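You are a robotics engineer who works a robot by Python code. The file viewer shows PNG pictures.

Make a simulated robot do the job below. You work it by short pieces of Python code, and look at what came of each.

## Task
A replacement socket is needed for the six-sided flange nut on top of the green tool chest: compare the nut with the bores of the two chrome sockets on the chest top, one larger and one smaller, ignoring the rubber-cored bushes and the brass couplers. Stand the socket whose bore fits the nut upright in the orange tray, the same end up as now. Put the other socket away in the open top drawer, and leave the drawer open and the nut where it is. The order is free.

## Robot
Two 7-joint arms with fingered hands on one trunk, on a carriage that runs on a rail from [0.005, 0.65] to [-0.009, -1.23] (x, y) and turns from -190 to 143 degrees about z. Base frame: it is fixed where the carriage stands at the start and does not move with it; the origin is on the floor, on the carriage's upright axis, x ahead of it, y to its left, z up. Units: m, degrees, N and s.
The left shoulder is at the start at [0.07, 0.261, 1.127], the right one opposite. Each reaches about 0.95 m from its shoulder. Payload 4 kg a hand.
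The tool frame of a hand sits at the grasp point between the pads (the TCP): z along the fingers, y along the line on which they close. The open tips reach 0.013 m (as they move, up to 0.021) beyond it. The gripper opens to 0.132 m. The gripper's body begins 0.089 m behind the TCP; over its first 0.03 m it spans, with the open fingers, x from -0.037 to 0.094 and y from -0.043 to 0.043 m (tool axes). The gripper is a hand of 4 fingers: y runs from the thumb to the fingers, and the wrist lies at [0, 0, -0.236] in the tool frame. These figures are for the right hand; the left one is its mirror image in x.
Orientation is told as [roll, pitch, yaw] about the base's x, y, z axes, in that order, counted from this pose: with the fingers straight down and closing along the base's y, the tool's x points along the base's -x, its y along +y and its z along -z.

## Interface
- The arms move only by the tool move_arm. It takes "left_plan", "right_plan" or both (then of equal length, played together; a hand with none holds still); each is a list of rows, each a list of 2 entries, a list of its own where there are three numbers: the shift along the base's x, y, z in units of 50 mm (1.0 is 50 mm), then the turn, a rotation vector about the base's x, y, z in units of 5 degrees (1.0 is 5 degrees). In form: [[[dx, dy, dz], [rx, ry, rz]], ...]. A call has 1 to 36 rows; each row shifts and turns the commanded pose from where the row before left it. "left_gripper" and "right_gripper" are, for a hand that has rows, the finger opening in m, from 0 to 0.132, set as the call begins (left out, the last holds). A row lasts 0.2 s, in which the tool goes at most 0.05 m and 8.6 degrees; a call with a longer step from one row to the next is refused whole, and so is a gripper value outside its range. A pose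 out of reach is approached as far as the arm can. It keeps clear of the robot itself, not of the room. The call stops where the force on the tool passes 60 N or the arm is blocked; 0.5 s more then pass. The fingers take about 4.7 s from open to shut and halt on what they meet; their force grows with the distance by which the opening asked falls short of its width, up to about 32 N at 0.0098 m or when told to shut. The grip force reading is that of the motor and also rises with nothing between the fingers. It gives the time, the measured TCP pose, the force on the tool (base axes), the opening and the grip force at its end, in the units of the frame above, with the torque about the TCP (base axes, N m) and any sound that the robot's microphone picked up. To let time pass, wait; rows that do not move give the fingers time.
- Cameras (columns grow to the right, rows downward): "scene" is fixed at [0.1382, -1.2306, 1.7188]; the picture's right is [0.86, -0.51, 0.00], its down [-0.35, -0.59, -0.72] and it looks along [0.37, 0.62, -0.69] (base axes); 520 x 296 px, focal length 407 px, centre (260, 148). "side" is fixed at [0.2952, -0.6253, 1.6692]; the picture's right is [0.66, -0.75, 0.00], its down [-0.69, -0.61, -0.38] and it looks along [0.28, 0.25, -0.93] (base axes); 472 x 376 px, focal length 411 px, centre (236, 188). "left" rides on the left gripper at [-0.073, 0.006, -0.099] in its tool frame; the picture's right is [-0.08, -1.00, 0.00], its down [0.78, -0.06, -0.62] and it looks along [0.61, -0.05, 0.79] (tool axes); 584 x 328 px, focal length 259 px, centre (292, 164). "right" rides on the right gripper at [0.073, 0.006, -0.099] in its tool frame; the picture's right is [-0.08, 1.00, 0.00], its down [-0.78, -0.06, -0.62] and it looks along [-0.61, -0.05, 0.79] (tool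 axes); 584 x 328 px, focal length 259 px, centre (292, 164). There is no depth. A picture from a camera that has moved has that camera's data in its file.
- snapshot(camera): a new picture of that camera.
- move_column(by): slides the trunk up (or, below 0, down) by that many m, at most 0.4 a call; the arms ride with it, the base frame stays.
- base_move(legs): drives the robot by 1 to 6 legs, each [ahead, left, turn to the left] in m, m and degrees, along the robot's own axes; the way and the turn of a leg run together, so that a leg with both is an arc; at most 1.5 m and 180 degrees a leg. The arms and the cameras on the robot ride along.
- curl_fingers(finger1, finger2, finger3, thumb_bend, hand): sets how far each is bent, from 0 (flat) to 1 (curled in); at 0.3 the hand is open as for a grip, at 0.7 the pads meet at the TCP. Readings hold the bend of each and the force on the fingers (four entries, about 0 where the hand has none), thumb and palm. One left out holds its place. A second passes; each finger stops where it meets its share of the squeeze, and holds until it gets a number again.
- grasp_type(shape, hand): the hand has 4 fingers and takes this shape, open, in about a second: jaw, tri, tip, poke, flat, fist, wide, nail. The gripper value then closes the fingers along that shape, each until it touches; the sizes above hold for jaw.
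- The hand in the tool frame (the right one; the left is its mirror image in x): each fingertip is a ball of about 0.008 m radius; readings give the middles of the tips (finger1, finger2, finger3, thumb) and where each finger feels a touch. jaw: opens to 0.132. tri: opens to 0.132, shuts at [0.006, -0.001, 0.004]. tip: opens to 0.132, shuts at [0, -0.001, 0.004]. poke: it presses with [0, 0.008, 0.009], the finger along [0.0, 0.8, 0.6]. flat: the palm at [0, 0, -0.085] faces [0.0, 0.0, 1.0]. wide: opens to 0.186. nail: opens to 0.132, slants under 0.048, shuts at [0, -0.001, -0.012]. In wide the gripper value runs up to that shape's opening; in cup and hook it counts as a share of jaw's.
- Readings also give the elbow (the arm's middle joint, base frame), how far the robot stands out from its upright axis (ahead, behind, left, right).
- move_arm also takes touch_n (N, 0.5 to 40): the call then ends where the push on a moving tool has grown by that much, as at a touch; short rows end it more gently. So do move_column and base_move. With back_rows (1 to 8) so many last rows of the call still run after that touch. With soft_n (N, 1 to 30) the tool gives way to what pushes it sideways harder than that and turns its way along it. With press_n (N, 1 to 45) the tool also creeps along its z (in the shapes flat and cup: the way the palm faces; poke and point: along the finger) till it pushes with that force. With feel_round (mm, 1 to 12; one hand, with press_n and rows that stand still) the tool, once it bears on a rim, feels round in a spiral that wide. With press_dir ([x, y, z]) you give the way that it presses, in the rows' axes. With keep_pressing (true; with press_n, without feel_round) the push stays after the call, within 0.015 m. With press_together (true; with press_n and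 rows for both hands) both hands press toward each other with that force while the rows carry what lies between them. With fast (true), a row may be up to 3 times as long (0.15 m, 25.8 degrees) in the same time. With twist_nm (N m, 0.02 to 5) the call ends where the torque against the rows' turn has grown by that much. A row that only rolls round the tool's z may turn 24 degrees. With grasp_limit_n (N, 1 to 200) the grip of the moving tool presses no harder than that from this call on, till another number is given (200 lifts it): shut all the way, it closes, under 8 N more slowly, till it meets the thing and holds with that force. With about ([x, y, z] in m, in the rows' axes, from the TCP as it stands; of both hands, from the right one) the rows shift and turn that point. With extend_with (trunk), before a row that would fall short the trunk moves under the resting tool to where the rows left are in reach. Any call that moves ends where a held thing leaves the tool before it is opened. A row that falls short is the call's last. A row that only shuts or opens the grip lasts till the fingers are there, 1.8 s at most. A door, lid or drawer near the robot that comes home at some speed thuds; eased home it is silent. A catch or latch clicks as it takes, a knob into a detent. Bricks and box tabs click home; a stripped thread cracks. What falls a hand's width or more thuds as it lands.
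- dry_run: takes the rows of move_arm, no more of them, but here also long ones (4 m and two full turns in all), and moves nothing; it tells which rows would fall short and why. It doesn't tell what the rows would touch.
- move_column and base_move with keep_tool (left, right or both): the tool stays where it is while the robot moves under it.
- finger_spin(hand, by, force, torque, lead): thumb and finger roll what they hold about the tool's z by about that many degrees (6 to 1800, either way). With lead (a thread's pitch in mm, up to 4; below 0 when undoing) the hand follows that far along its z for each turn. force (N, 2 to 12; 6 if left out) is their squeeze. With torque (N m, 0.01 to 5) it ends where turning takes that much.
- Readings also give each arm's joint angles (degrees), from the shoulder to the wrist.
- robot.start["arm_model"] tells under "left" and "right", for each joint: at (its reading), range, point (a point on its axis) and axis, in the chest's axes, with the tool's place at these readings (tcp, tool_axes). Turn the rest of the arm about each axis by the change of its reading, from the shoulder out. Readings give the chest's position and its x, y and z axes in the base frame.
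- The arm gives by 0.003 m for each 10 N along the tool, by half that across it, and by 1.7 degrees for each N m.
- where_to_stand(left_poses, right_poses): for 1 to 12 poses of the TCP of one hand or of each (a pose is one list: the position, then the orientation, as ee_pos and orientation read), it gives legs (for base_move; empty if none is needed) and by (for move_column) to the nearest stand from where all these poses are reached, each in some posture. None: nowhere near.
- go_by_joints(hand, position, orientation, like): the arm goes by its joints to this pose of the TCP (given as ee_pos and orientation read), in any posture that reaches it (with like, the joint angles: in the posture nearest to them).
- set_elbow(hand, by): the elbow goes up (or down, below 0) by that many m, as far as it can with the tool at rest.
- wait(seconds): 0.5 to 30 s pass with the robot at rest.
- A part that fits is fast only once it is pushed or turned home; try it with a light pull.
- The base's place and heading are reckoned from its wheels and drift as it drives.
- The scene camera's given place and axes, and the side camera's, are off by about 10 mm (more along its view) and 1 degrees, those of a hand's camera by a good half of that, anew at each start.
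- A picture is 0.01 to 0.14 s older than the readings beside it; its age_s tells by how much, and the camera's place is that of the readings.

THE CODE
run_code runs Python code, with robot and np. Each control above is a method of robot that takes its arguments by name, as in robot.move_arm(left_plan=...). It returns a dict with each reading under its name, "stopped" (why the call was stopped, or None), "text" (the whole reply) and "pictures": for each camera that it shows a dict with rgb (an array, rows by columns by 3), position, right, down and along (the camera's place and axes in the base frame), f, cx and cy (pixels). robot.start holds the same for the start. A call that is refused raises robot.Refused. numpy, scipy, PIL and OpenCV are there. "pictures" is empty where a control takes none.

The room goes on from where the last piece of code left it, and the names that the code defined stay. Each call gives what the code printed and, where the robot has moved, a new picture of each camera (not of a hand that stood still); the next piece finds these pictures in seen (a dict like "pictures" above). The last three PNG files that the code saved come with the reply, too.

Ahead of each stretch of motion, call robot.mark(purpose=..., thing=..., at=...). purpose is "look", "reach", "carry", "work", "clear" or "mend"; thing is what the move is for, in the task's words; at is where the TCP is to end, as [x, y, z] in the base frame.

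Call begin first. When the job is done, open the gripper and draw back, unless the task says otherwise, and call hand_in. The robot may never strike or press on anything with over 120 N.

Request:
begin()

```text
The code runs in /workdir/runs/start0.
clock: 0.0
left_ee_pos: [0.553, -0.0847, 1.0583]
left_orientation: [0.0, 0.0, 0.0]
left_contact_force: [0.9, -0.8, -0.4]
left_torque: [0.02, -0.01, -0.02]
left_grip_width: 0.1316
left_gripper_force: 0.0
left_shape: jaw
left_bend: [0.3, 0.3, 0.3, 0.3]
left_finger forces: [0.1, 0.0, 0.0, 0.0, 0.0, 0.1]
left_fingertips: [[-0.0232, 0.0739, 0.0051], [0.0003, 0.075, 0.0048], [0.0225, 0.0735, 0.0047], [0.0002, -0.0763, 0.0041]]
left_joint angles: [101.5, -2.9, -78.7, 57.4, -85.9, 105.1, -28.0]
left_elbow: [0.4316, 0.2129, 1.2087]
right_ee_pos: [0.4008, -0.4769, 0.9535]
right_orientation: [0.0, 0.0, 0.0]
right_contact_force: [-0.1, 0.0, -0.3]
right_torque: [-0.01, 0.02, 0.0]
right_grip_width: 0.1318
right_gripper_force: 0.0
right_shape: jaw
right_bend: [0.3, 0.3, 0.3, 0.3]
right_finger forces: [0.0, 0.0, 0.0, 0.0, 0.0, 0.1]
right_fingertips: [[0.0229, 0.0739, 0.0055], [-0.0005, 0.0737, 0.0055], [-0.0225, 0.0746, 0.0049], [-0.0006, -0.0747, 0.0045]]
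right_joint angles: [26.8, 82.1, -10.8, 110.1, -91.2, 107.6, 112.5]
right_elbow: [0.1227, -0.6294, 1.0909]
trunk travel left (down, up): [-0.605, 0.335]
robot x, y, heading: [-0.0013, -0.0026, 0.1]
stands out: [0.66, 0.219, 0.86, 1.441]
chest position: [0.0009, 0.001, 1.1275]
chest axes: [[1.0, 0.0, 0.0], [0.0, 1.0, 0.0], [0.0, 0.0, 1.0]]
at 0 s; pictures: scene, right, left, side
```

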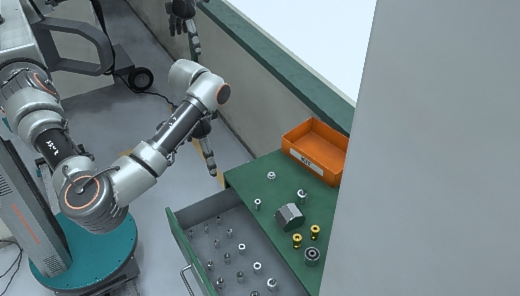

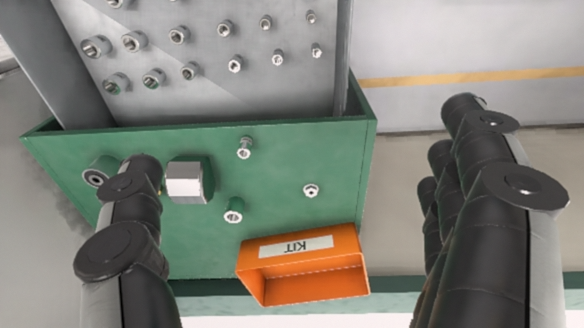

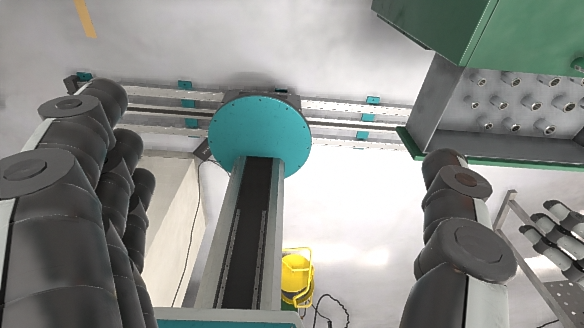

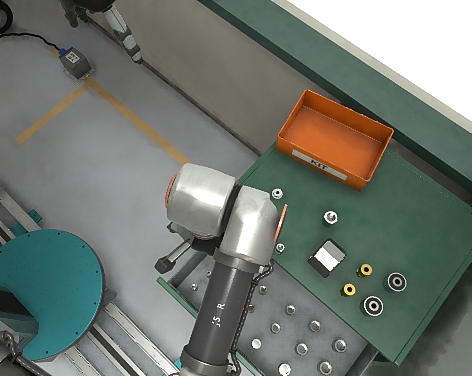

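```python
from PIL import Image
import cv2
P=robot.start['pictures']
for k,v in P.items():
    print(k,{a:(b if a!='rgb' else b.shape) for a,b in v.items()})
def crop(p,box,s,name):
    im=Image.fromarray(p['rgb']).crop(box); im=im.resize((im.width*s,im.height*s),Image.BICUBIC); im.save(name)
crop(P['scene'],(220,110,360,296),6,'a.png')
crop(P['side'],(240,160,430,340),6,'b.png')
crop(P['right'],(70,110,380,260),4,'c.png')
print(robot.start['arm_model'])
print(robot.start.keys())
```

```text
scene {'position': array([ 0.1382, -1.2306,  1.7188]), 'right': array([ 0.8611, -0.5085,  0.    ]), 'down': array([-0.3503, -0.5932, -0.7249]), 'along': array([ 0.3686,  0.6241, -0.6889]), 'f': 406.6, 'cx': 260.0, 'cy': 148.0, 'age_s': 0.078, 'rgb': (296, 520, 3)}
right {'position': array([ 0.3291, -0.4725,  1.0527]), 'right': array([ 7.73e-02,  9.97e-01, -5.00e-04]), 'down': array([ 0.7851, -0.0605,  0.6164]), 'along': array([ 0.6146, -0.048 , -0.7874]), 'f': 259.1, 'cx': 292.0, 'cy': 164.0, 'age_s': 0.023, 'rgb': (328, 584, 3)}
left {'position': array([ 0.6264, -0.0799,  1.1574]), 'right': array([ 7.600e-02, -9.971e-01, -4.000e-04]), 'down': array([-0.7848, -0.06  ,  0.6168]), 'along': array([-0.6151, -0.0465, -0.7871]), 'f': 259.1, 'cx': 292.0, 'cy': 164.0, 'age_s': 0.022, 'rgb': (328, 584, 3)}
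side {'position': array([ 0.2952, -0.6253,  1.6692]), 'right': array([ 0.661 , -0.7504,  0.    ]), 'down': array([-0.695 , -0.6122, -0.3772]), 'along': array([ 0.283 ,  0.2493, -0.9261]), 'f': 410.9, 'cx': 236.0, 'cy': 188.0, 'age_s': 0.093, 'rgb': (376, 472, 3)}
{'left': {'at': [101.48, -2.86, -78.74, 57.41, -85.86, 105.08, -28.03], 'range': [[-66.0, 170.0], [-23.0, 147.0], [-147.0, 147.0], [2.0, 144.0], [-164.0, 164.0], [-115.0, 115.0], [-172.0, 172.0]], 'point': [[0.07, 0.1879, 0.0], [0.07, 0.261, 0.0], [0.1794, 0.2554, 0.0222], [0.432, 0.2117, 0.0798], [0.5073, 0.1368, 0.1094], [0.5521, -0.0851, 0.1679], [0.5521, -0.0851, 0.1129]], 'axis': [[0.0, -1.0, 0.0], [-0.199, 0.0, 0.98], [-0.9788, 0.0499, -0.1988], [0.1857, -0.195, -0.9631], [-0.454, 0.8522, -0.2601], [0.8826, 0.4701, 0.0], [0.0001, -0.0001, 1.0]], 'slides': [False, False, False, False, False, False, False], 'tcp': [0.5521, -0.0851, -0.0685], 'tool_axes': [[-1.0, -0.0002, 0.0001], [-0.0002, 1.0, 0.0001], [-0.0001, 0.0001, -1.0]]}, 'right': {'at': [26.8, 82.11, -10.81, 110.14, -91.19, 107.59, 112.52], 'range': [[-66.0, 170.0], [-23.0, 147.0], [-147.0, 147.0], [2.0, 144.0], [-164.0, 164.0], [-115.0, 115.0], [-172.0, 172.0]], 'point': [[0.07, -0.188, 0.0], [0.07, -0.2611, 0.0], [0.0769, -0.3718, -0.0137], [0.1231, -0.6293, -0.037], [0.2284, -0.6196, -0.0056], [0.4015, -0.4777, 0.0623], [0.4015, -0.4777, 0.0073]], 'axis': [[0.0, -1.0, 0.0], [-0.8926, 0.0, -0.4509], [0.0619, -0.9905, -0.1225], [-0.2713, -0.1348, 0.953], [0.8805, 0.3651, 0.3023], [-0.383, 0.9237, -0.0001], [0.0001, -0.0001, -1.0]], 'slides': [False, False, False, False, False, False, False], 'tcp': [0.4015, -0.4777, -0.174], 'tool_axes': [[-1.0, -0.0001, -0.0001], [-0.0001, 1.0, -0.0001], [0.0001, -0.0001, -1.0]]}}
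dict_keys(['stopped', 'text', 'clock', 'left_ee_pos', 'left_orientation', 'left_contact_force', 'left_torque', 'left_grip_width', 'left_gripper_force', 'left_shape', 'left_bend', 'left_finger forces', 'left_fingertips', 'left_joint angles', 'left_elbow', 'right_ee_pos', 'right_orientation', 'right_contact_force', 'right_torque', 'right_grip_width', 'right_gripper_force', 'right_shape', 'right_bend', 'right_finger forces', 'right_fingertips', 'right_joint angles', 'right_elbow', 'trunk travel left (down, up)', 'robot x, y, heading', 'stands out', 'chest position', 'chest axes', 'pictures', 'arm_model'])
at 0 s; pictures: a.png, b.png, c.png
```

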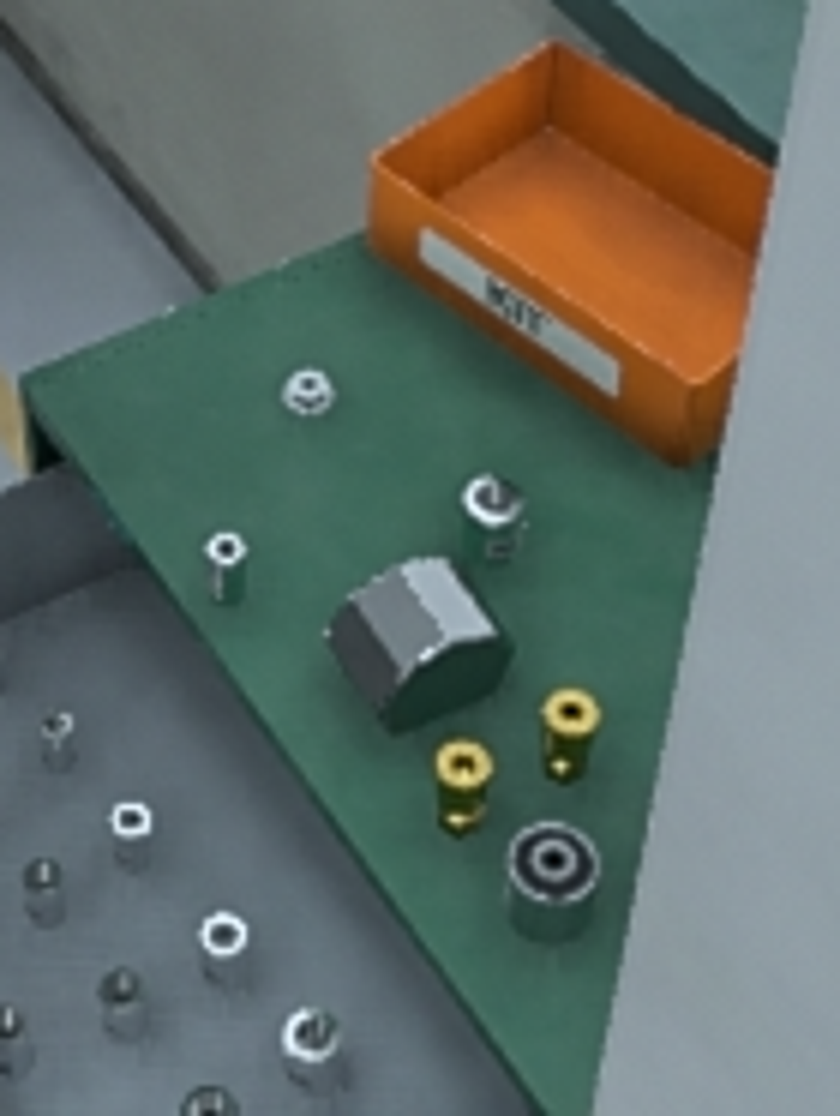

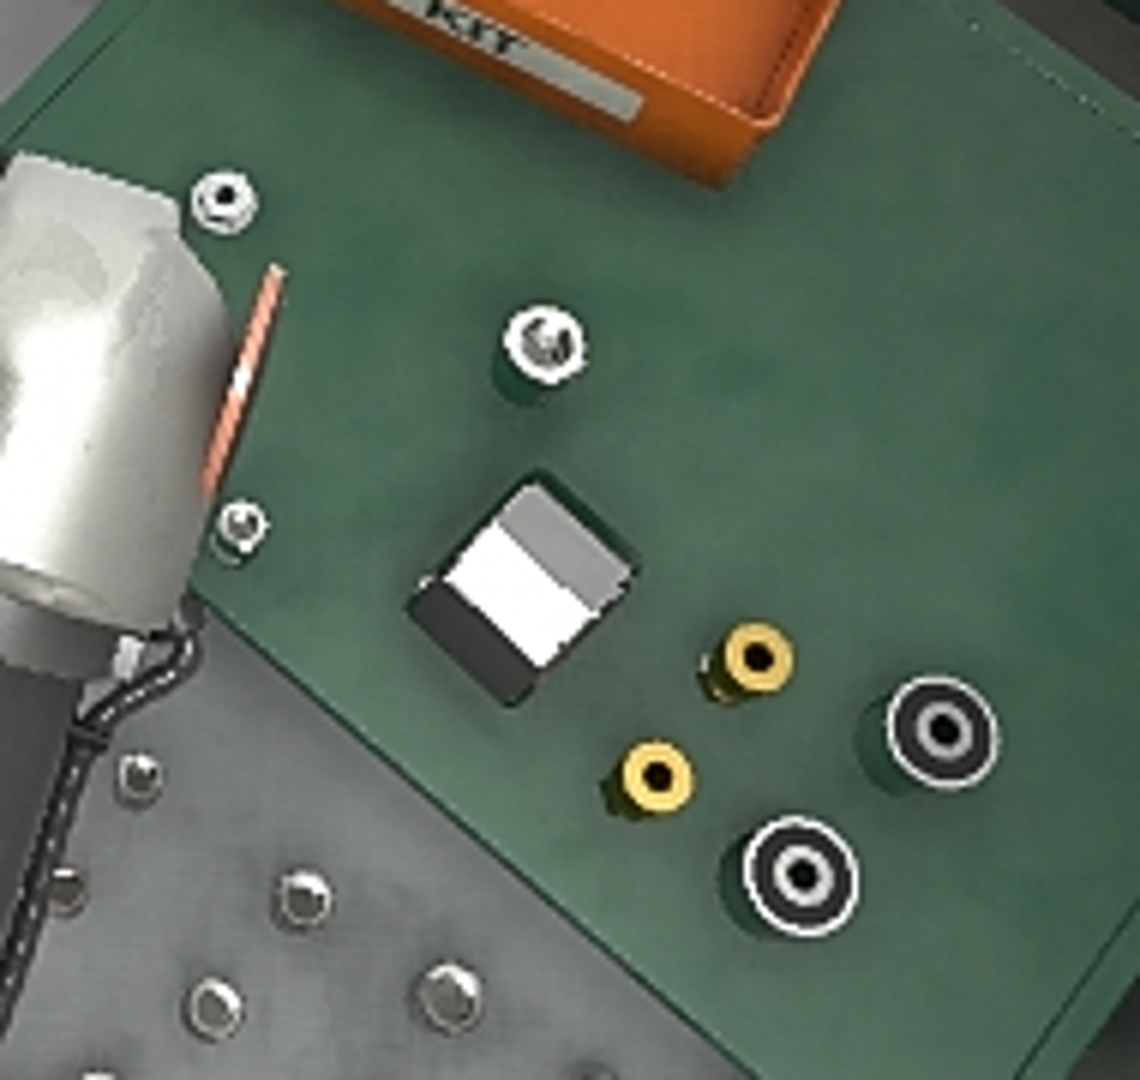

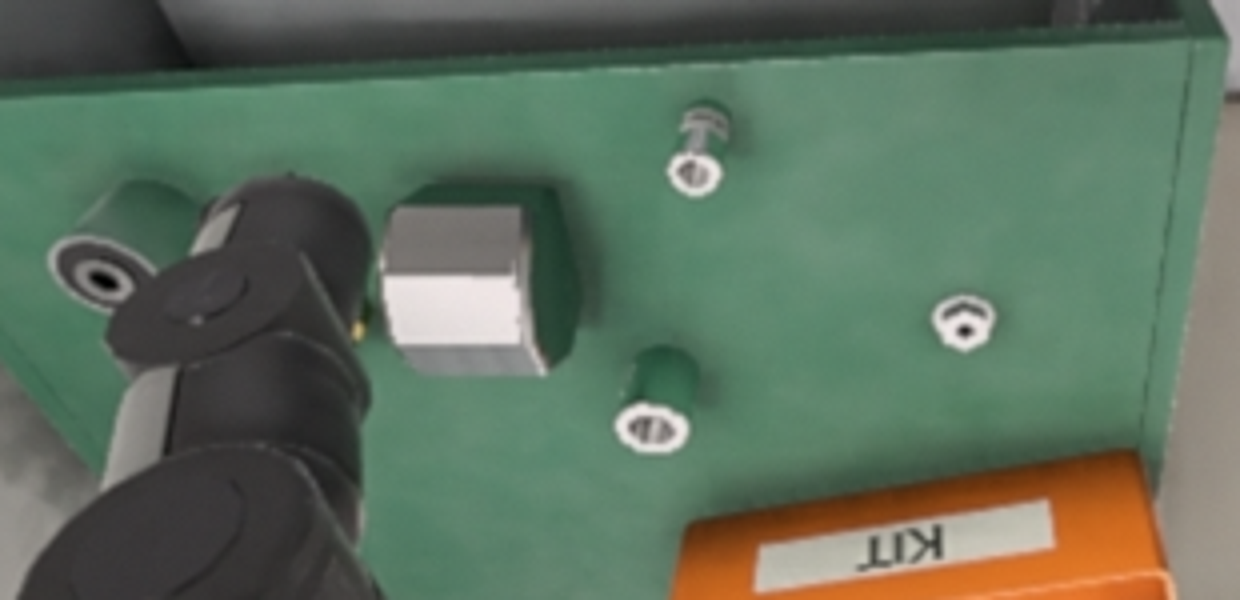

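```python
def ray(p,u,v):
    d=p['along']+p['right']*(u-p['cx'])/p['f']+p['down']*(v-p['cy'])/p['f']
    return np.array(p['position']),d/np.linalg.norm(d)
def tri(obs):
    A=np.zeros((3,3));b=np.zeros(3)
    rs=[ray(*o) for o in obs]
    for o,d in rs:
        M=np.eye(3)-np.outer(d,d);A+=M;b+=M@o
    x=np.linalg.solve(A,b)
    return x,[round(1000*np.linalg.norm(np.cross(x-o,d)),1) for o,d in rs]
def onz(p,u,v,z):
    o,d=ray(p,u,v);return o+d*(z-o[2])/d[2]
def proj(p,x):
    r=np.array(x)-p['position'];z=r@p['along']
    return np.array([p['cx']+p['f']*(r@p['right'])/z,p['cy']+p['f']*(r@p['down'])/z])
np.set_printoptions(precision=4,suppress=True)
sc=lambda u,v:(P['scene'],220+u/6,110+v/6)
sd=lambda u,v:(P['side'],240+u/6,160+v/6)
rt=lambda u,v:(P['right'],70+u/4,110+v/4)
F={'nut':[sc(309,383),sd(226,194),rt(964,331)],'small':[sc(226,548),sd(242,523),rt(695,174)],'large':[sc(492,497),sd(545,344),rt(652,428)],'bush':[sc(553,860),sd(803,876),rt(102,279)],
'b1':[sc(571,711),sd(758,657)],'b2':[sc(463,763),sd(658,777)],'traybase':[sc(682,465),sd(722,186),rt(688,524)]}
for k,o in F.items():
    print(k,*tri(o))
    if len(o)==3: print('    ',tri(o[:2]),tri([o[0],o[2]]),tri(o[1:]))
crop(P['scene'],(0,0,520,296),3,'a.png')
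crop(P['side'],(0,0,472,376),3,'b.png')
crop(P['right'],(0,0,584,328),3,'c.png')
```

```text
nut [ 0.6377 -0.4621  0.736 ] [np.float64(3.9), np.float64(4.2), np.float64(3.1)]
     (array([ 0.6423, -0.4554,  0.7228]), [np.float64(1.6), np.float64(1.6)]) (array([ 0.6349, -0.4655,  0.7387]), [np.float64(2.4), np.float64(2.4)]) (array([ 0.6358, -0.4619,  0.7423]), [np.float64(2.8), np.float64(2.8)])
small [ 0.531  -0.5542  0.7585] [np.float64(4.1), np.float64(3.4), np.float64(3.5)]
     (array([ 0.5333, -0.5496,  0.7466]), [np.float64(1.1), np.float64(1.1)]) (array([ 0.5305, -0.5564,  0.7592]), [np.float64(3.3), np.float64(3.3)]) (array([ 0.5278, -0.5524,  0.7697]), [np.float64(0.9), np.float64(0.9)])
large [ 0.6622 -0.5974  0.7606] [np.float64(2.3), np.float64(3.1), np.float64(2.0)]
     (array([ 0.6659, -0.594 ,  0.7518]), [np.float64(0.7), np.float64(0.7)]) (array([ 0.6612, -0.5993,  0.7614]), [np.float64(1.2), np.float64(1.2)]) (array([ 0.6602, -0.5961,  0.7651]), [np.float64(1.9), np.float64(1.9)])
bush [ 0.5635 -0.7852  0.76  ] [np.float64(2.1), np.float64(3.2), np.float64(1.9)]
     (array([ 0.5663, -0.7835,  0.7515]), [np.float64(0.4), np.float64(0.4)]) (array([ 0.5636, -0.7873,  0.7604]), [np.float64(0.8), np.float64(0.8)]) (array([ 0.5609, -0.7813,  0.7659]), [np.float64(0.8), np.float64(0.8)])
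b1 [ 0.6182 -0.7256  0.7583] [np.float64(0.1), np.float64(0.1)]
b2 [ 0.5583 -0.7232  0.7576] [np.float64(0.0), np.float64(0.0)]
traybase [ 0.7794 -0.6099  0.7266] [np.float64(0.7), np.float64(2.7), np.float64(2.1)]
     (array([ 0.7831, -0.6071,  0.7208]), [np.float64(0.1), np.float64(0.1)]) (array([ 0.7783, -0.6116,  0.7274]), [np.float64(0.4), np.float64(0.4)]) (array([ 0.7778, -0.6093,  0.7286]), [np.float64(2.3), np.float64(2.3)])
at 0 s; pictures: a.png, b.png, c.png
```

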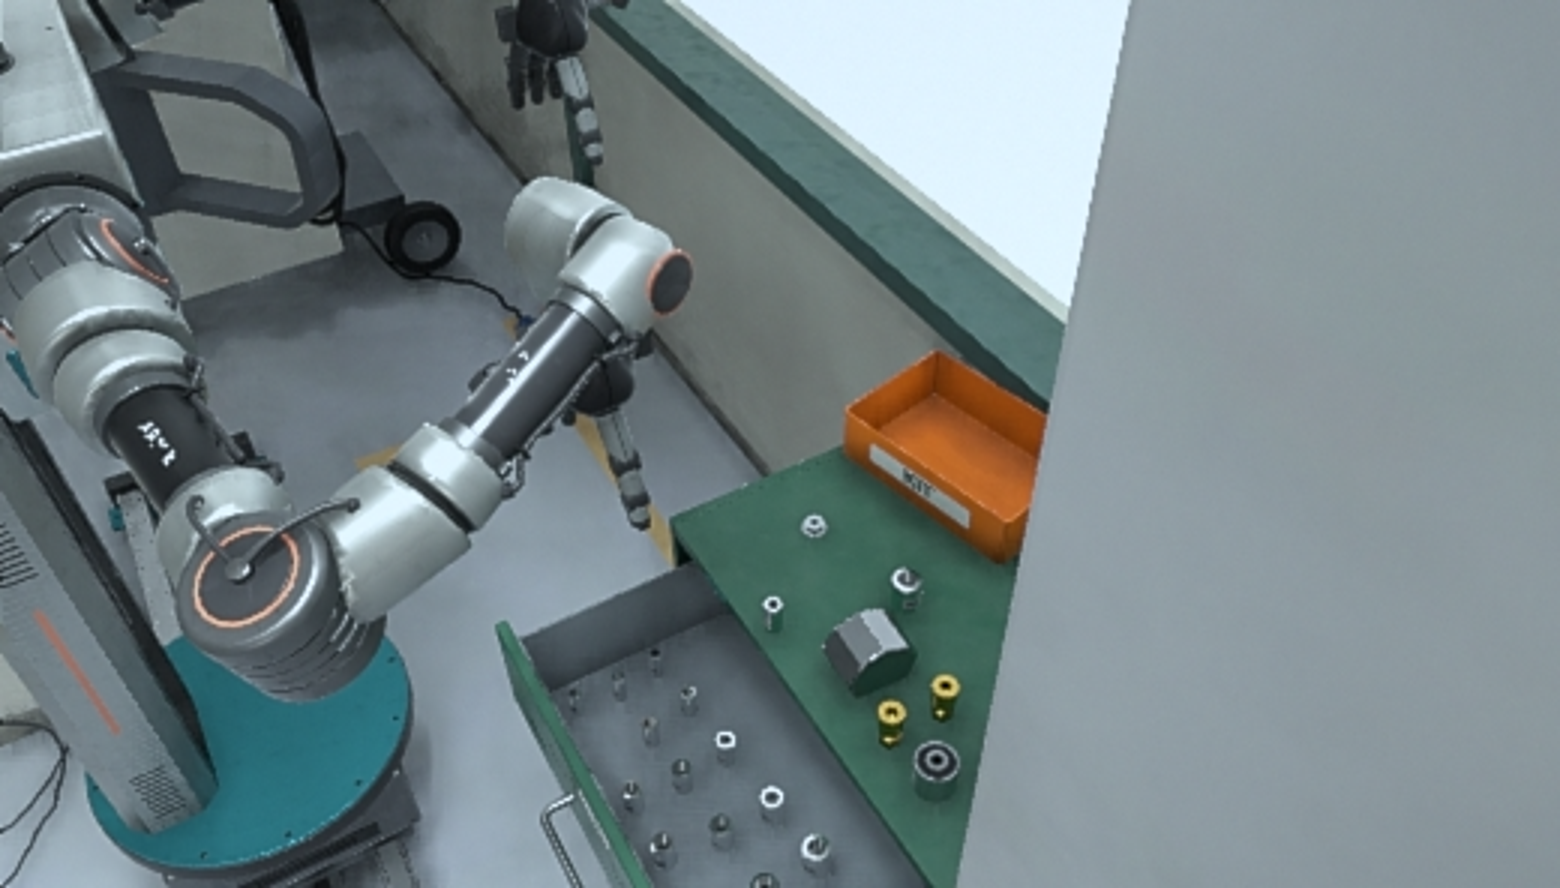

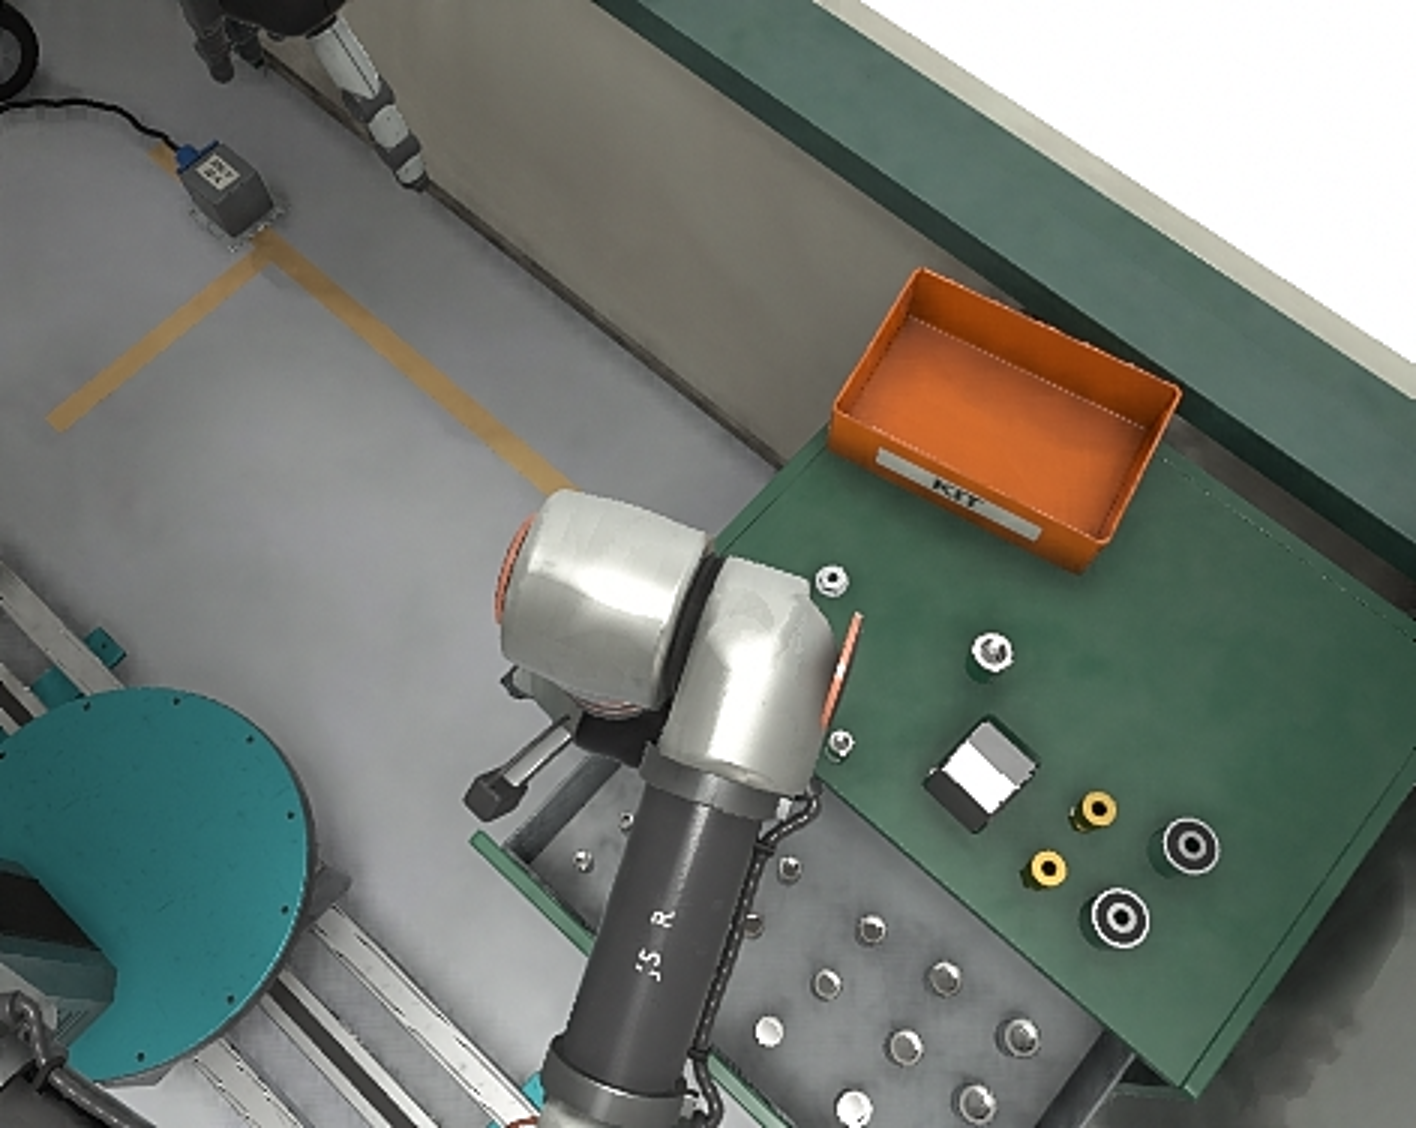

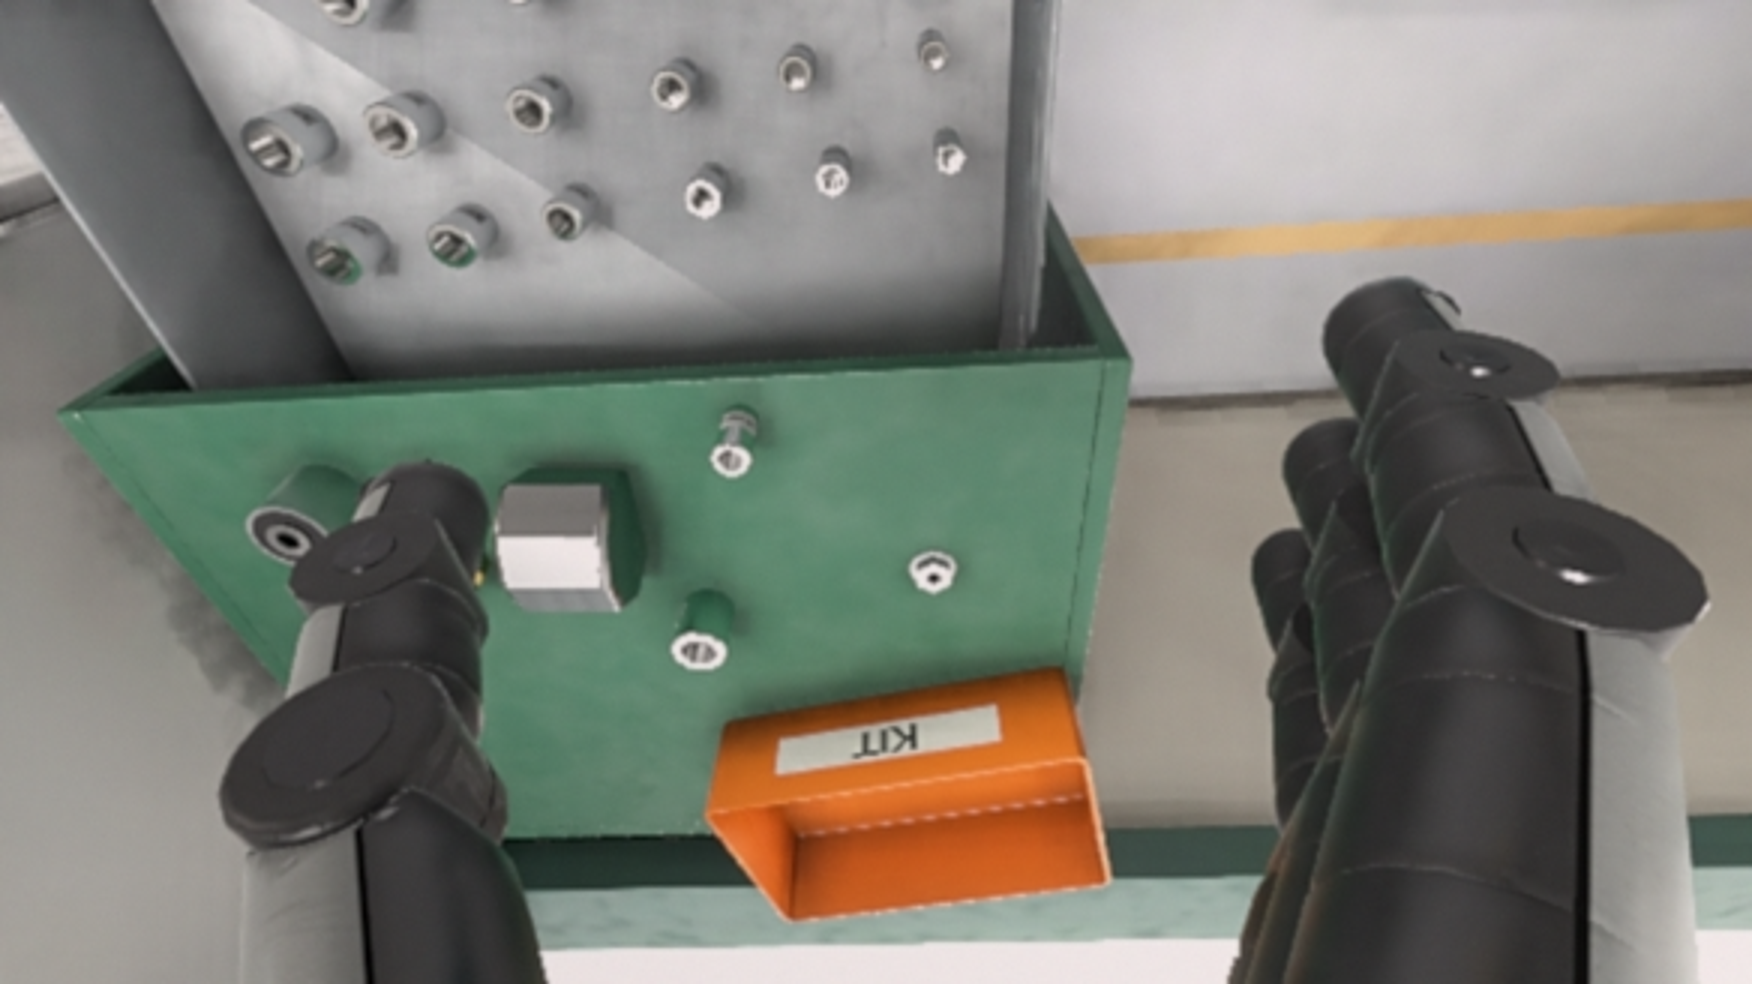

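```python
def ortho(p,c,z,half=0.025,n=400):
    xs=c[0]+np.linspace(half,-half,n); ys=c[1]+np.linspace(half,-half,n)
    X,Y=np.meshgrid(xs,ys,indexing='ij')
    r=np.stack([X,Y,np.full_like(X,z)],-1)-p['position'];d=r@p['along']
    u=p['cx']+p['f']*(r@p['right'])/d-0.5;v=p['cy']+p['f']*(r@p['down'])/d-0.5
    return cv2.remap(np.ascontiguousarray(p['rgb']),u.astype('f4'),v.astype('f4'),cv2.INTER_CUBIC)
rows=[]
for i in (2,1,0):
    r=[]
    for k,z in (('nut',0.738),('small',0.76),('large',0.76)):
        o=F[k][i];c=onz(*o,z);im=ortho(o[0],c,z)
        for t in range(0,400,40): cv2.line(im,(t,0),(t,10),(255,0,0),1);cv2.line(im,(0,t),(10,t),(255,0,0),1)
        r.append(im)
    rows.append(np.hstack(r))
Image.fromarray(np.vstack(rows)).save('a.png')
crop(P['left'],(380,0,584,200),6,'b.png')
```

```text
at 0 s; pictures: a.png, b.png
```

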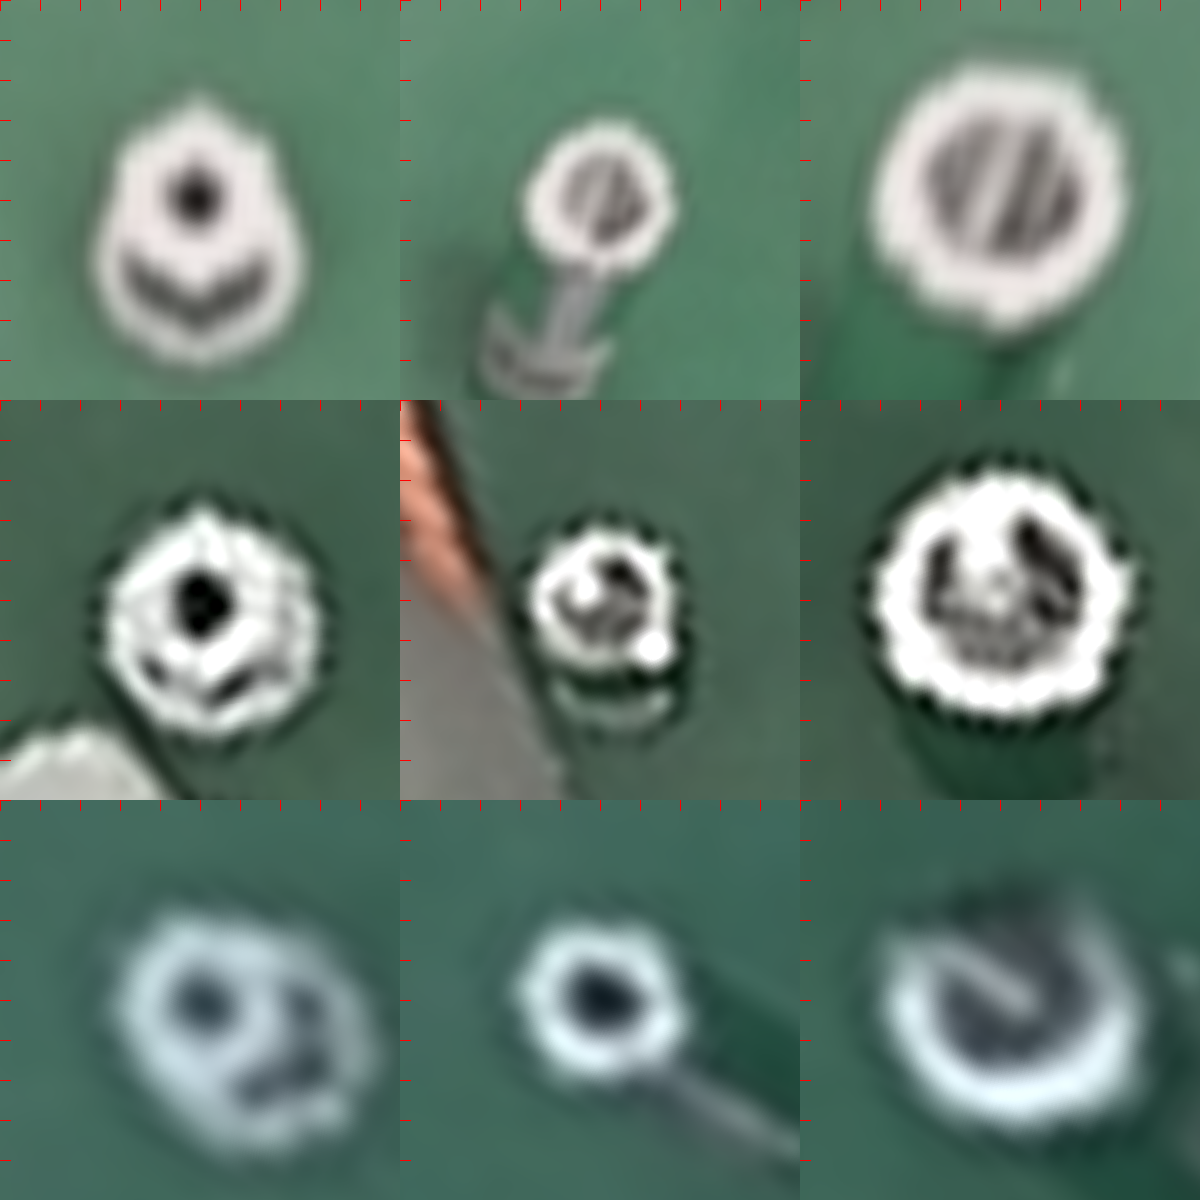

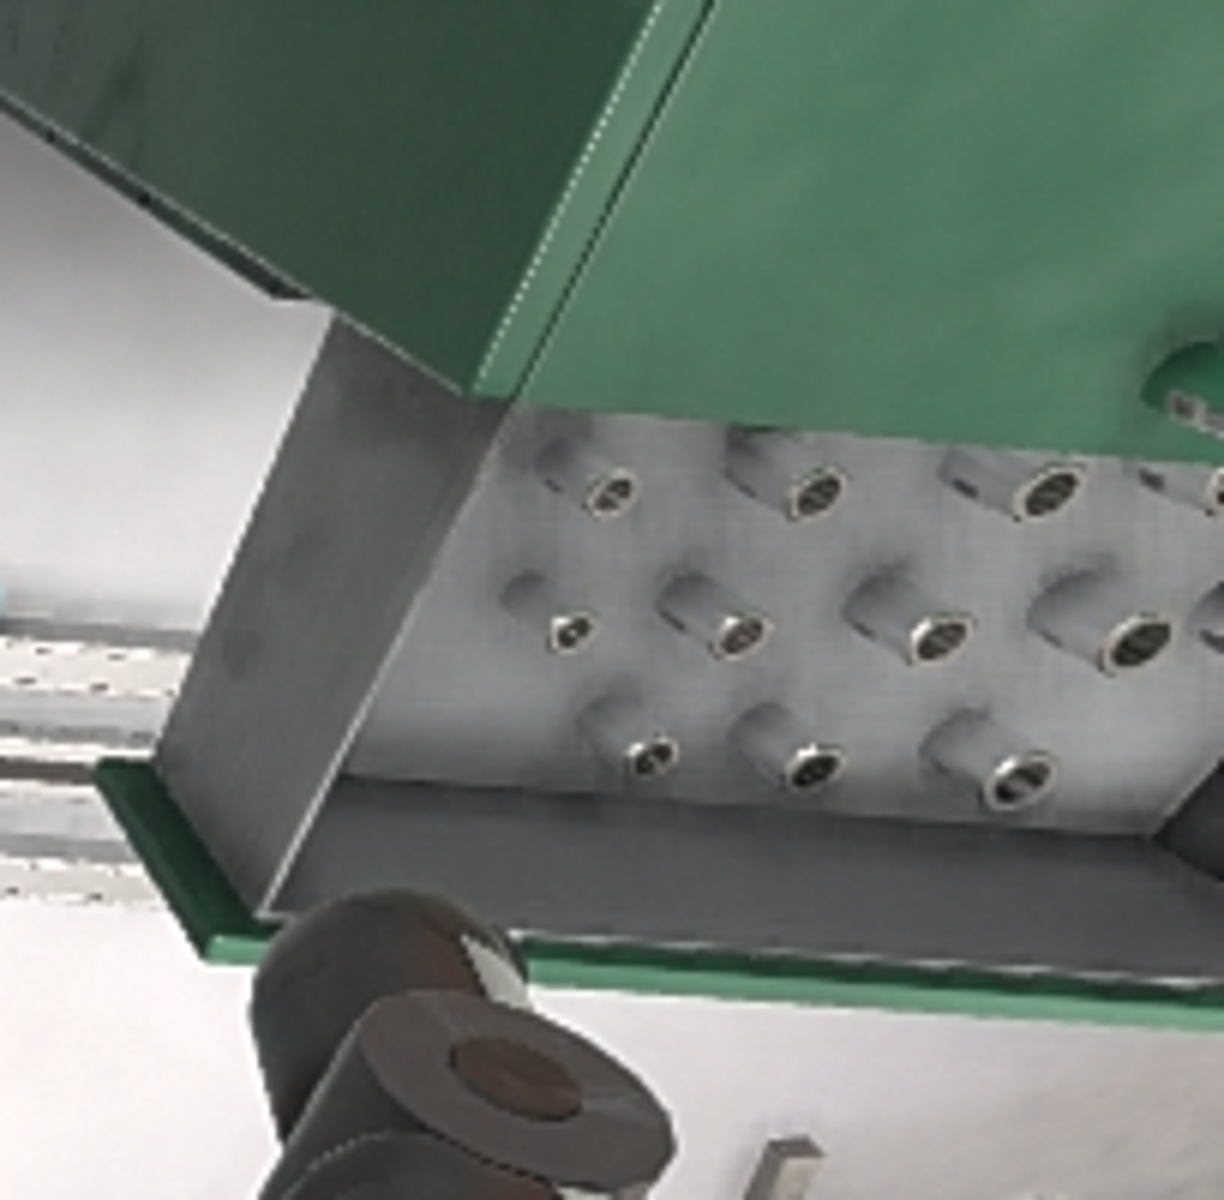

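```python
from scipy.optimize import least_squares
from scipy.spatial.transform import Rotation as Rot
S3=lambda u,v:('scene',u/3,v/3); D3=lambda u,v:('side',u/3,v/3); R3=lambda u,v:('right',u/3,v/3); L6=lambda u,v:('left',380+u/6,v/6)
S6=lambda u,v:('scene',220+u/6,110+v/6); D6=lambda u,v:('side',240+u/6,160+v/6); R4=lambda u,v:('right',70+u/4,110+v/4)
OB={'nut':[S6(309,383),D6(226,194),R4(964,331)],'small':[S6(226,548),D6(242,523),R4(695,174)],'large':[S6(492,497),D6(545,344),R4(652,428)],'bush':[S6(553,860),D6(803,876),R4(102,279)],
'b1':[S6(571,711),D6(758,657)],'b2':[S6(463,763),D6(658,777)],
'cornerL':[S3(671,519),R3(1131,358),L6(468,395)],'cornerR':[D3(1197,1097),R3(60,412)],
'r11':[S3(656,655),R3(950,158),L6(612,493)],'r12':[S3(688,693),R3(832,179),L6(817,493)],'r13':[S3(725,740),R3(704,199),L6(1050,492),D3(790,867)],
'r14':[S3(771,797),R3(564,220),D3(872,928)],'r15':[S3(816,848),R3(451,245),D3(946,978)],'r16':[R3(335,262),D3(1022,1037)],
'r21':[S3(618,680),R3(933,55),D3(627,821),L6(570,632)],'r22':[S3(650,724),R3(796,73),L6(740,635)],'r23':[S3(682,768),R3(671,90),L6(940,638)],
'r24':[S3(721,825),R3(529,111),D3(827,984),L6(1140,643)],'r25':[R3(391,131),D3(906,1047)],'r26':[R3(270,147),D3(978,1104)],
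'r31':[D3(583,860),L6(650,758)],'r33':[S3(631,790),L6(1020,780)],'r34':[S3(661,843),D3(768,1030)],
'trayFL':[S3(847,408),D3(833,408),R3(1086,758)],'trayFR':[S3(1007,522),D3(1106,544),R3(707,815)],'trayBL':[S3(937,351),D3(920,268),R3(1110,882)],'trayBR':[D3(1182,390),R3(790,920)],
'drfront':[S3(498,624),D3(470,840),L6(205,960)],
'oct1':[S6(403,567),D6(497,521),R4(522,343)],'oct2':[S6(355,597),D6(443,577),R4(517,274)],
}
PP=dict(P)
def adj(p,x):
    q=dict(p);R=Rot.from_rotvec(x[3:6]).as_matrix()
    B=np.stack([p['right'],p['down'],p['along']],1)
    q['position']=p['position']+B@x[:3];B=B@R
    q['right'],q['down'],q['along']=B.T;return q
cams=['scene','side','right','left']
def camof(n): return n.split('_')[0]
def BA(OB,fixed={}):
    keys=list(OB)
    X0=np.array([tri([(PP[c],u,v) for c,u,v in OB[k]])[0] if len(OB[k])>1 else fixed[k][0] for k in keys])
    def res(x,ret=False):
        C={n:adj(p,x[6*cams.index(camof(n)):][:6]) for n,p in PP.items()};X=x[24:].reshape(-1,3);r=[]
        for i,c in enumerate(cams):
            s=1 if i<2 else .55
            r+=list(x[6*i:6*i+3]/(np.array([.006,.006,.01])*s))+list(x[6*i+3:6*i+6]/(np.radians(.6)*s))
        E={}
        for k,Xk in zip(keys,X):
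            E[k]=[]
            for c,u,v in OB[k]:
                e=proj(C[c],Xk)-[u,v];r+=list(e/.4);E[k].append(round(float(np.linalg.norm(e)),1))
            if k in fixed: r+=list((Xk-fixed[k][0])/fixed[k][1])
        return (C,dict(zip(keys,X)),E) if ret else np.array(r)
    s=least_squares(res,np.r_[np.zeros(24),X0.ravel()],loss='soft_l1',x_scale=.01)
    return s.x[:24].reshape(4,6),*res(s.x,True)
cx,C,X,E=BA(OB)
print(cx)
for k in X: print(k,X[k],E[k])
for n,(u,v) in {'smallbase':(707,122),'largebase':(663,372)}.items():
    for z in (.72,.725,.73): print(n,z,onz(C['right'],70+u/4,110+v/4,z))
```

```text
[[-0.0019  0.0025  0.007   0.0078  0.0034  0.0028]
 [-0.0024 -0.0024 -0.0049 -0.005   0.0065 -0.0049]
 [-0.0015  0.0004 -0.0097 -0.0059 -0.0011 -0.0121]
 [-0.0001 -0.0025  0.0004 -0.008  -0.0582 -0.0078]]
nut [ 0.6365 -0.4651  0.7456] [0.1, 0.2, 0.2]
small [ 0.5298 -0.5573  0.7702] [0.2, 0.1, 0.1]
large [ 0.6607 -0.5999  0.7715] [0.2, 0.1, 0.1]
bush [ 0.5614 -0.7866  0.7744] [0.1, 0.2, 0.1]
b1 [ 0.6132 -0.7294  0.7795] [0.0, 0.0]
b2 [ 0.5542 -0.7272  0.7793] [0.0, 0.0]
cornerL [ 0.5096 -0.3671  0.7296] [0.3, 0.9, 28.6]
cornerR [ 0.5077 -0.9041  0.73  ] [0.5, 0.3]
r11 [ 0.445  -0.4465  0.6193] [0.4, 0.5, 1.5]
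r12 [ 0.4508 -0.5113  0.6226] [0.3, 0.7, 1.1]
r13 [ 0.4565 -0.5826  0.6238] [0.6, 0.5, 1.8, 0.2]
r14 [ 0.4636 -0.6644  0.6208] [0.0, 0.1, 0.2]
r15 [ 0.4731 -0.7341  0.6214] [0.1, 0.1, 0.1]
r16 [ 0.4783 -0.8065  0.6217] [0.1, 0.2]
r21 [ 0.3949 -0.4542  0.6204] [0.8, 0.3, 0.3, 2.3]
r22 [ 0.3983 -0.523   0.6174] [0.1, 0.5, 1.5]
r23 [ 0.4019 -0.5884  0.6189] [0.3, 0.2, 0.3]
r24 [ 0.4058 -0.6645  0.619 ] [0.2, 0.8, 0.0, 4.2]
r25 [ 0.4112 -0.7418  0.6198] [0.1, 0.2]
r26 [ 0.4147 -0.8098  0.6213] [0.1, 0.2]
r31 [ 0.3674 -0.4805  0.6593] [14.4, 0.4]
r33 [ 0.3642 -0.6173  0.6514] [9.3, 0.3]
r34 [ 0.3473 -0.6512  0.618 ] [0.1, 0.1]
trayFL [ 0.7286 -0.3823  0.8038] [0.6, 0.2, 0.1]
trayFR [ 0.7746 -0.6132  0.806 ] [0.3, 0.5, 0.3]
trayBL [ 0.8791 -0.3516  0.805 ] [0.5, 0.5, 0.1]
trayBR [ 0.9294 -0.5823  0.8041] [0.2, 0.2]
drfront [ 0.2945 -0.3789  0.6905] [1.4, 1.5, 17.7]
oct1 [ 0.586  -0.6282  0.793 ] [0.3, 0.1, 0.2]
oct2 [ 0.5602 -0.6255  0.7838] [0.4, 0.4, 0.1]
smallbase 0.72 [ 0.5411 -0.5625  0.72  ]
smallbase 0.725 [ 0.5379 -0.5612  0.725 ]
smallbase 0.73 [ 0.5347 -0.5599  0.73  ]
largebase 0.72 [ 0.6805 -0.6087  0.72  ]
largebase 0.725 [ 0.6753 -0.6067  0.725 ]
largebase 0.73 [ 0.67   -0.6047  0.73  ]
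at 0 s; pictures: none, as the robot has not moved
```

```python
for k in list(OB):
    if k[0]=='r': OB[k]=[o for o in OB[k] if o[0]!='left']
for k,o in {'r12':(612,493),'r13':(817,493),'r14':(1050,492),'r22':(570,632),'r23':(740,635),'r24':(940,638),'r25':(1140,643),'r33':(650,758),'r34':(813,767)}.items(): OB[k].append(L6(*o))
OB['r35']=[L6(1020,780),D3(854,1108)]
OB['r31']=[D3(583,860),S3(573,692)]
cx,C,X,E=BA(OB)
print(cx)
for k in X: print(k,X[k],E[k])
def topview(p,z,x0=.25,x1=.95,y0=-.95,y1=-.3,s=1500):
    xs=np.arange(x1,x0,-1/s); ys=np.arange(y1,y0,-1/s)
    XX,Y=np.meshgrid(xs,ys,indexing='ij')
    r=np.stack([XX,Y,np.full_like(XX,z)],-1)-p['position'];d=r@p['along']
    u=p['cx']+p['f']*(r@p['right'])/d-0.5;v=p['cy']+p['f']*(r@p['down'])/d-0.5
    im=cv2.remap(np.ascontiguousarray(p['rgb']),u.astype('f4'),v.astype('f4'),cv2.INTER_CUBIC)
    for x in np.arange(np.ceil(x0*20)/20,x1,.05):
        j=int((x1-x)*s);cv2.line(im,(0,j),(im.shape[1],j),(255,255,0),1);cv2.putText(im,'%.2f'%x,(0,j-2),0,.45,(255,0,0))
    for y in np.arange(np.ceil(y0*20)/20,y1,.05):
        j=int((y1-y)*s);cv2.line(im,(j,0),(j,im.shape[0]),(255,255,0),1);cv2.putText(im,'%.2f'%y,(j,12),0,.45,(255,0,0))
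    return im
Image.fromarray(topview(C['right'],.59)).save('a.png')
Image.fromarray(topview(C['scene'],.59)).save('b.png')
```

```text
[[-0.002   0.0044  0.0051  0.0062  0.0052  0.0061]
 [-0.0003 -0.0028 -0.0016 -0.0048  0.0041 -0.0026]
 [-0.0006 -0.0004 -0.0032  0.0015  0.0039 -0.0072]
 [ 0.0001 -0.0009 -0.0026 -0.0001  0.0004  0.0014]]
nut [ 0.6407 -0.4624  0.7349] [0.1, 0.2, 0.1]
small [ 0.5327 -0.5554  0.7603] [0.3, 0.2, 0.2]
large [ 0.6649 -0.5985  0.7603] [0.2, 0.1, 0.1]
bush [ 0.5645 -0.7865  0.7626] [0.1, 0.1, 0.1]
b1 [ 0.6167 -0.729   0.7684] [0.0, 0.0]
b2 [ 0.5571 -0.7267  0.7685] [0.0, 0.0]
cornerL [ 0.5132 -0.3641  0.7215] [0.4, 0.2, 0.1]
cornerR [ 0.5103 -0.9053  0.7167] [0.5, 0.3]
r11 [ 0.4476 -0.4412  0.6041] [0.1, 0.1]
r12 [ 0.4533 -0.507   0.6071] [0.1, 0.1, 0.1]
r13 [ 0.459  -0.58    0.6081] [0.2, 0.1, 0.1, 0.0]
r14 [ 0.4656 -0.6629  0.6084] [0.1, 0.4, 0.1, 0.3]
r15 [ 0.475  -0.7332  0.6081] [0.1, 0.1, 0.2]
r16 [ 0.4803 -0.8065  0.6075] [0.1, 0.1]
r21 [ 0.3969 -0.4493  0.603 ] [0.2, 0.2, 0.1]
r22 [ 0.3998 -0.5201  0.6062] [0.2, 0.1, 0.2]
r23 [ 0.4033 -0.586   0.6066] [0.3, 0.1, 0.2]
r24 [ 0.4077 -0.6632  0.6068] [0.1, 0.2, 0.2, 0.1]
r25 [ 0.4122 -0.7406  0.6072] [0.2, 0.2, 0.2]
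r26 [ 0.4159 -0.8097  0.6077] [0.2, 0.3]
r31 [ 0.3466 -0.4449  0.6115] [0.2, 0.3]
r33 [ 0.3483 -0.5811  0.6057] [0.0, 0.0]
r34 [ 0.3486 -0.6496  0.6058] [0.3, 0.1, 0.3]
trayFL [ 0.7333 -0.3795  0.7943] [0.6, 0.3, 0.0]
trayFR [ 0.7801 -0.6121  0.7942] [0.2, 0.4, 0.2]
trayBL [ 0.8856 -0.3485  0.7943] [0.3, 0.4, 0.1]
trayBR [ 0.9368 -0.5812  0.791 ] [0.2, 0.2]
drfront [ 0.2964 -0.3819  0.6929] [0.4, 0.3, 0.0]
oct1 [ 0.5893 -0.6269  0.7825] [0.3, 0.1, 0.2]
oct2 [ 0.5633 -0.6241  0.7734] [0.4, 0.5, 0.1]
r35 [ 0.3497 -0.7381  0.6058] [0.1, 0.1]
at 0 s; pictures: a.png, b.png
```

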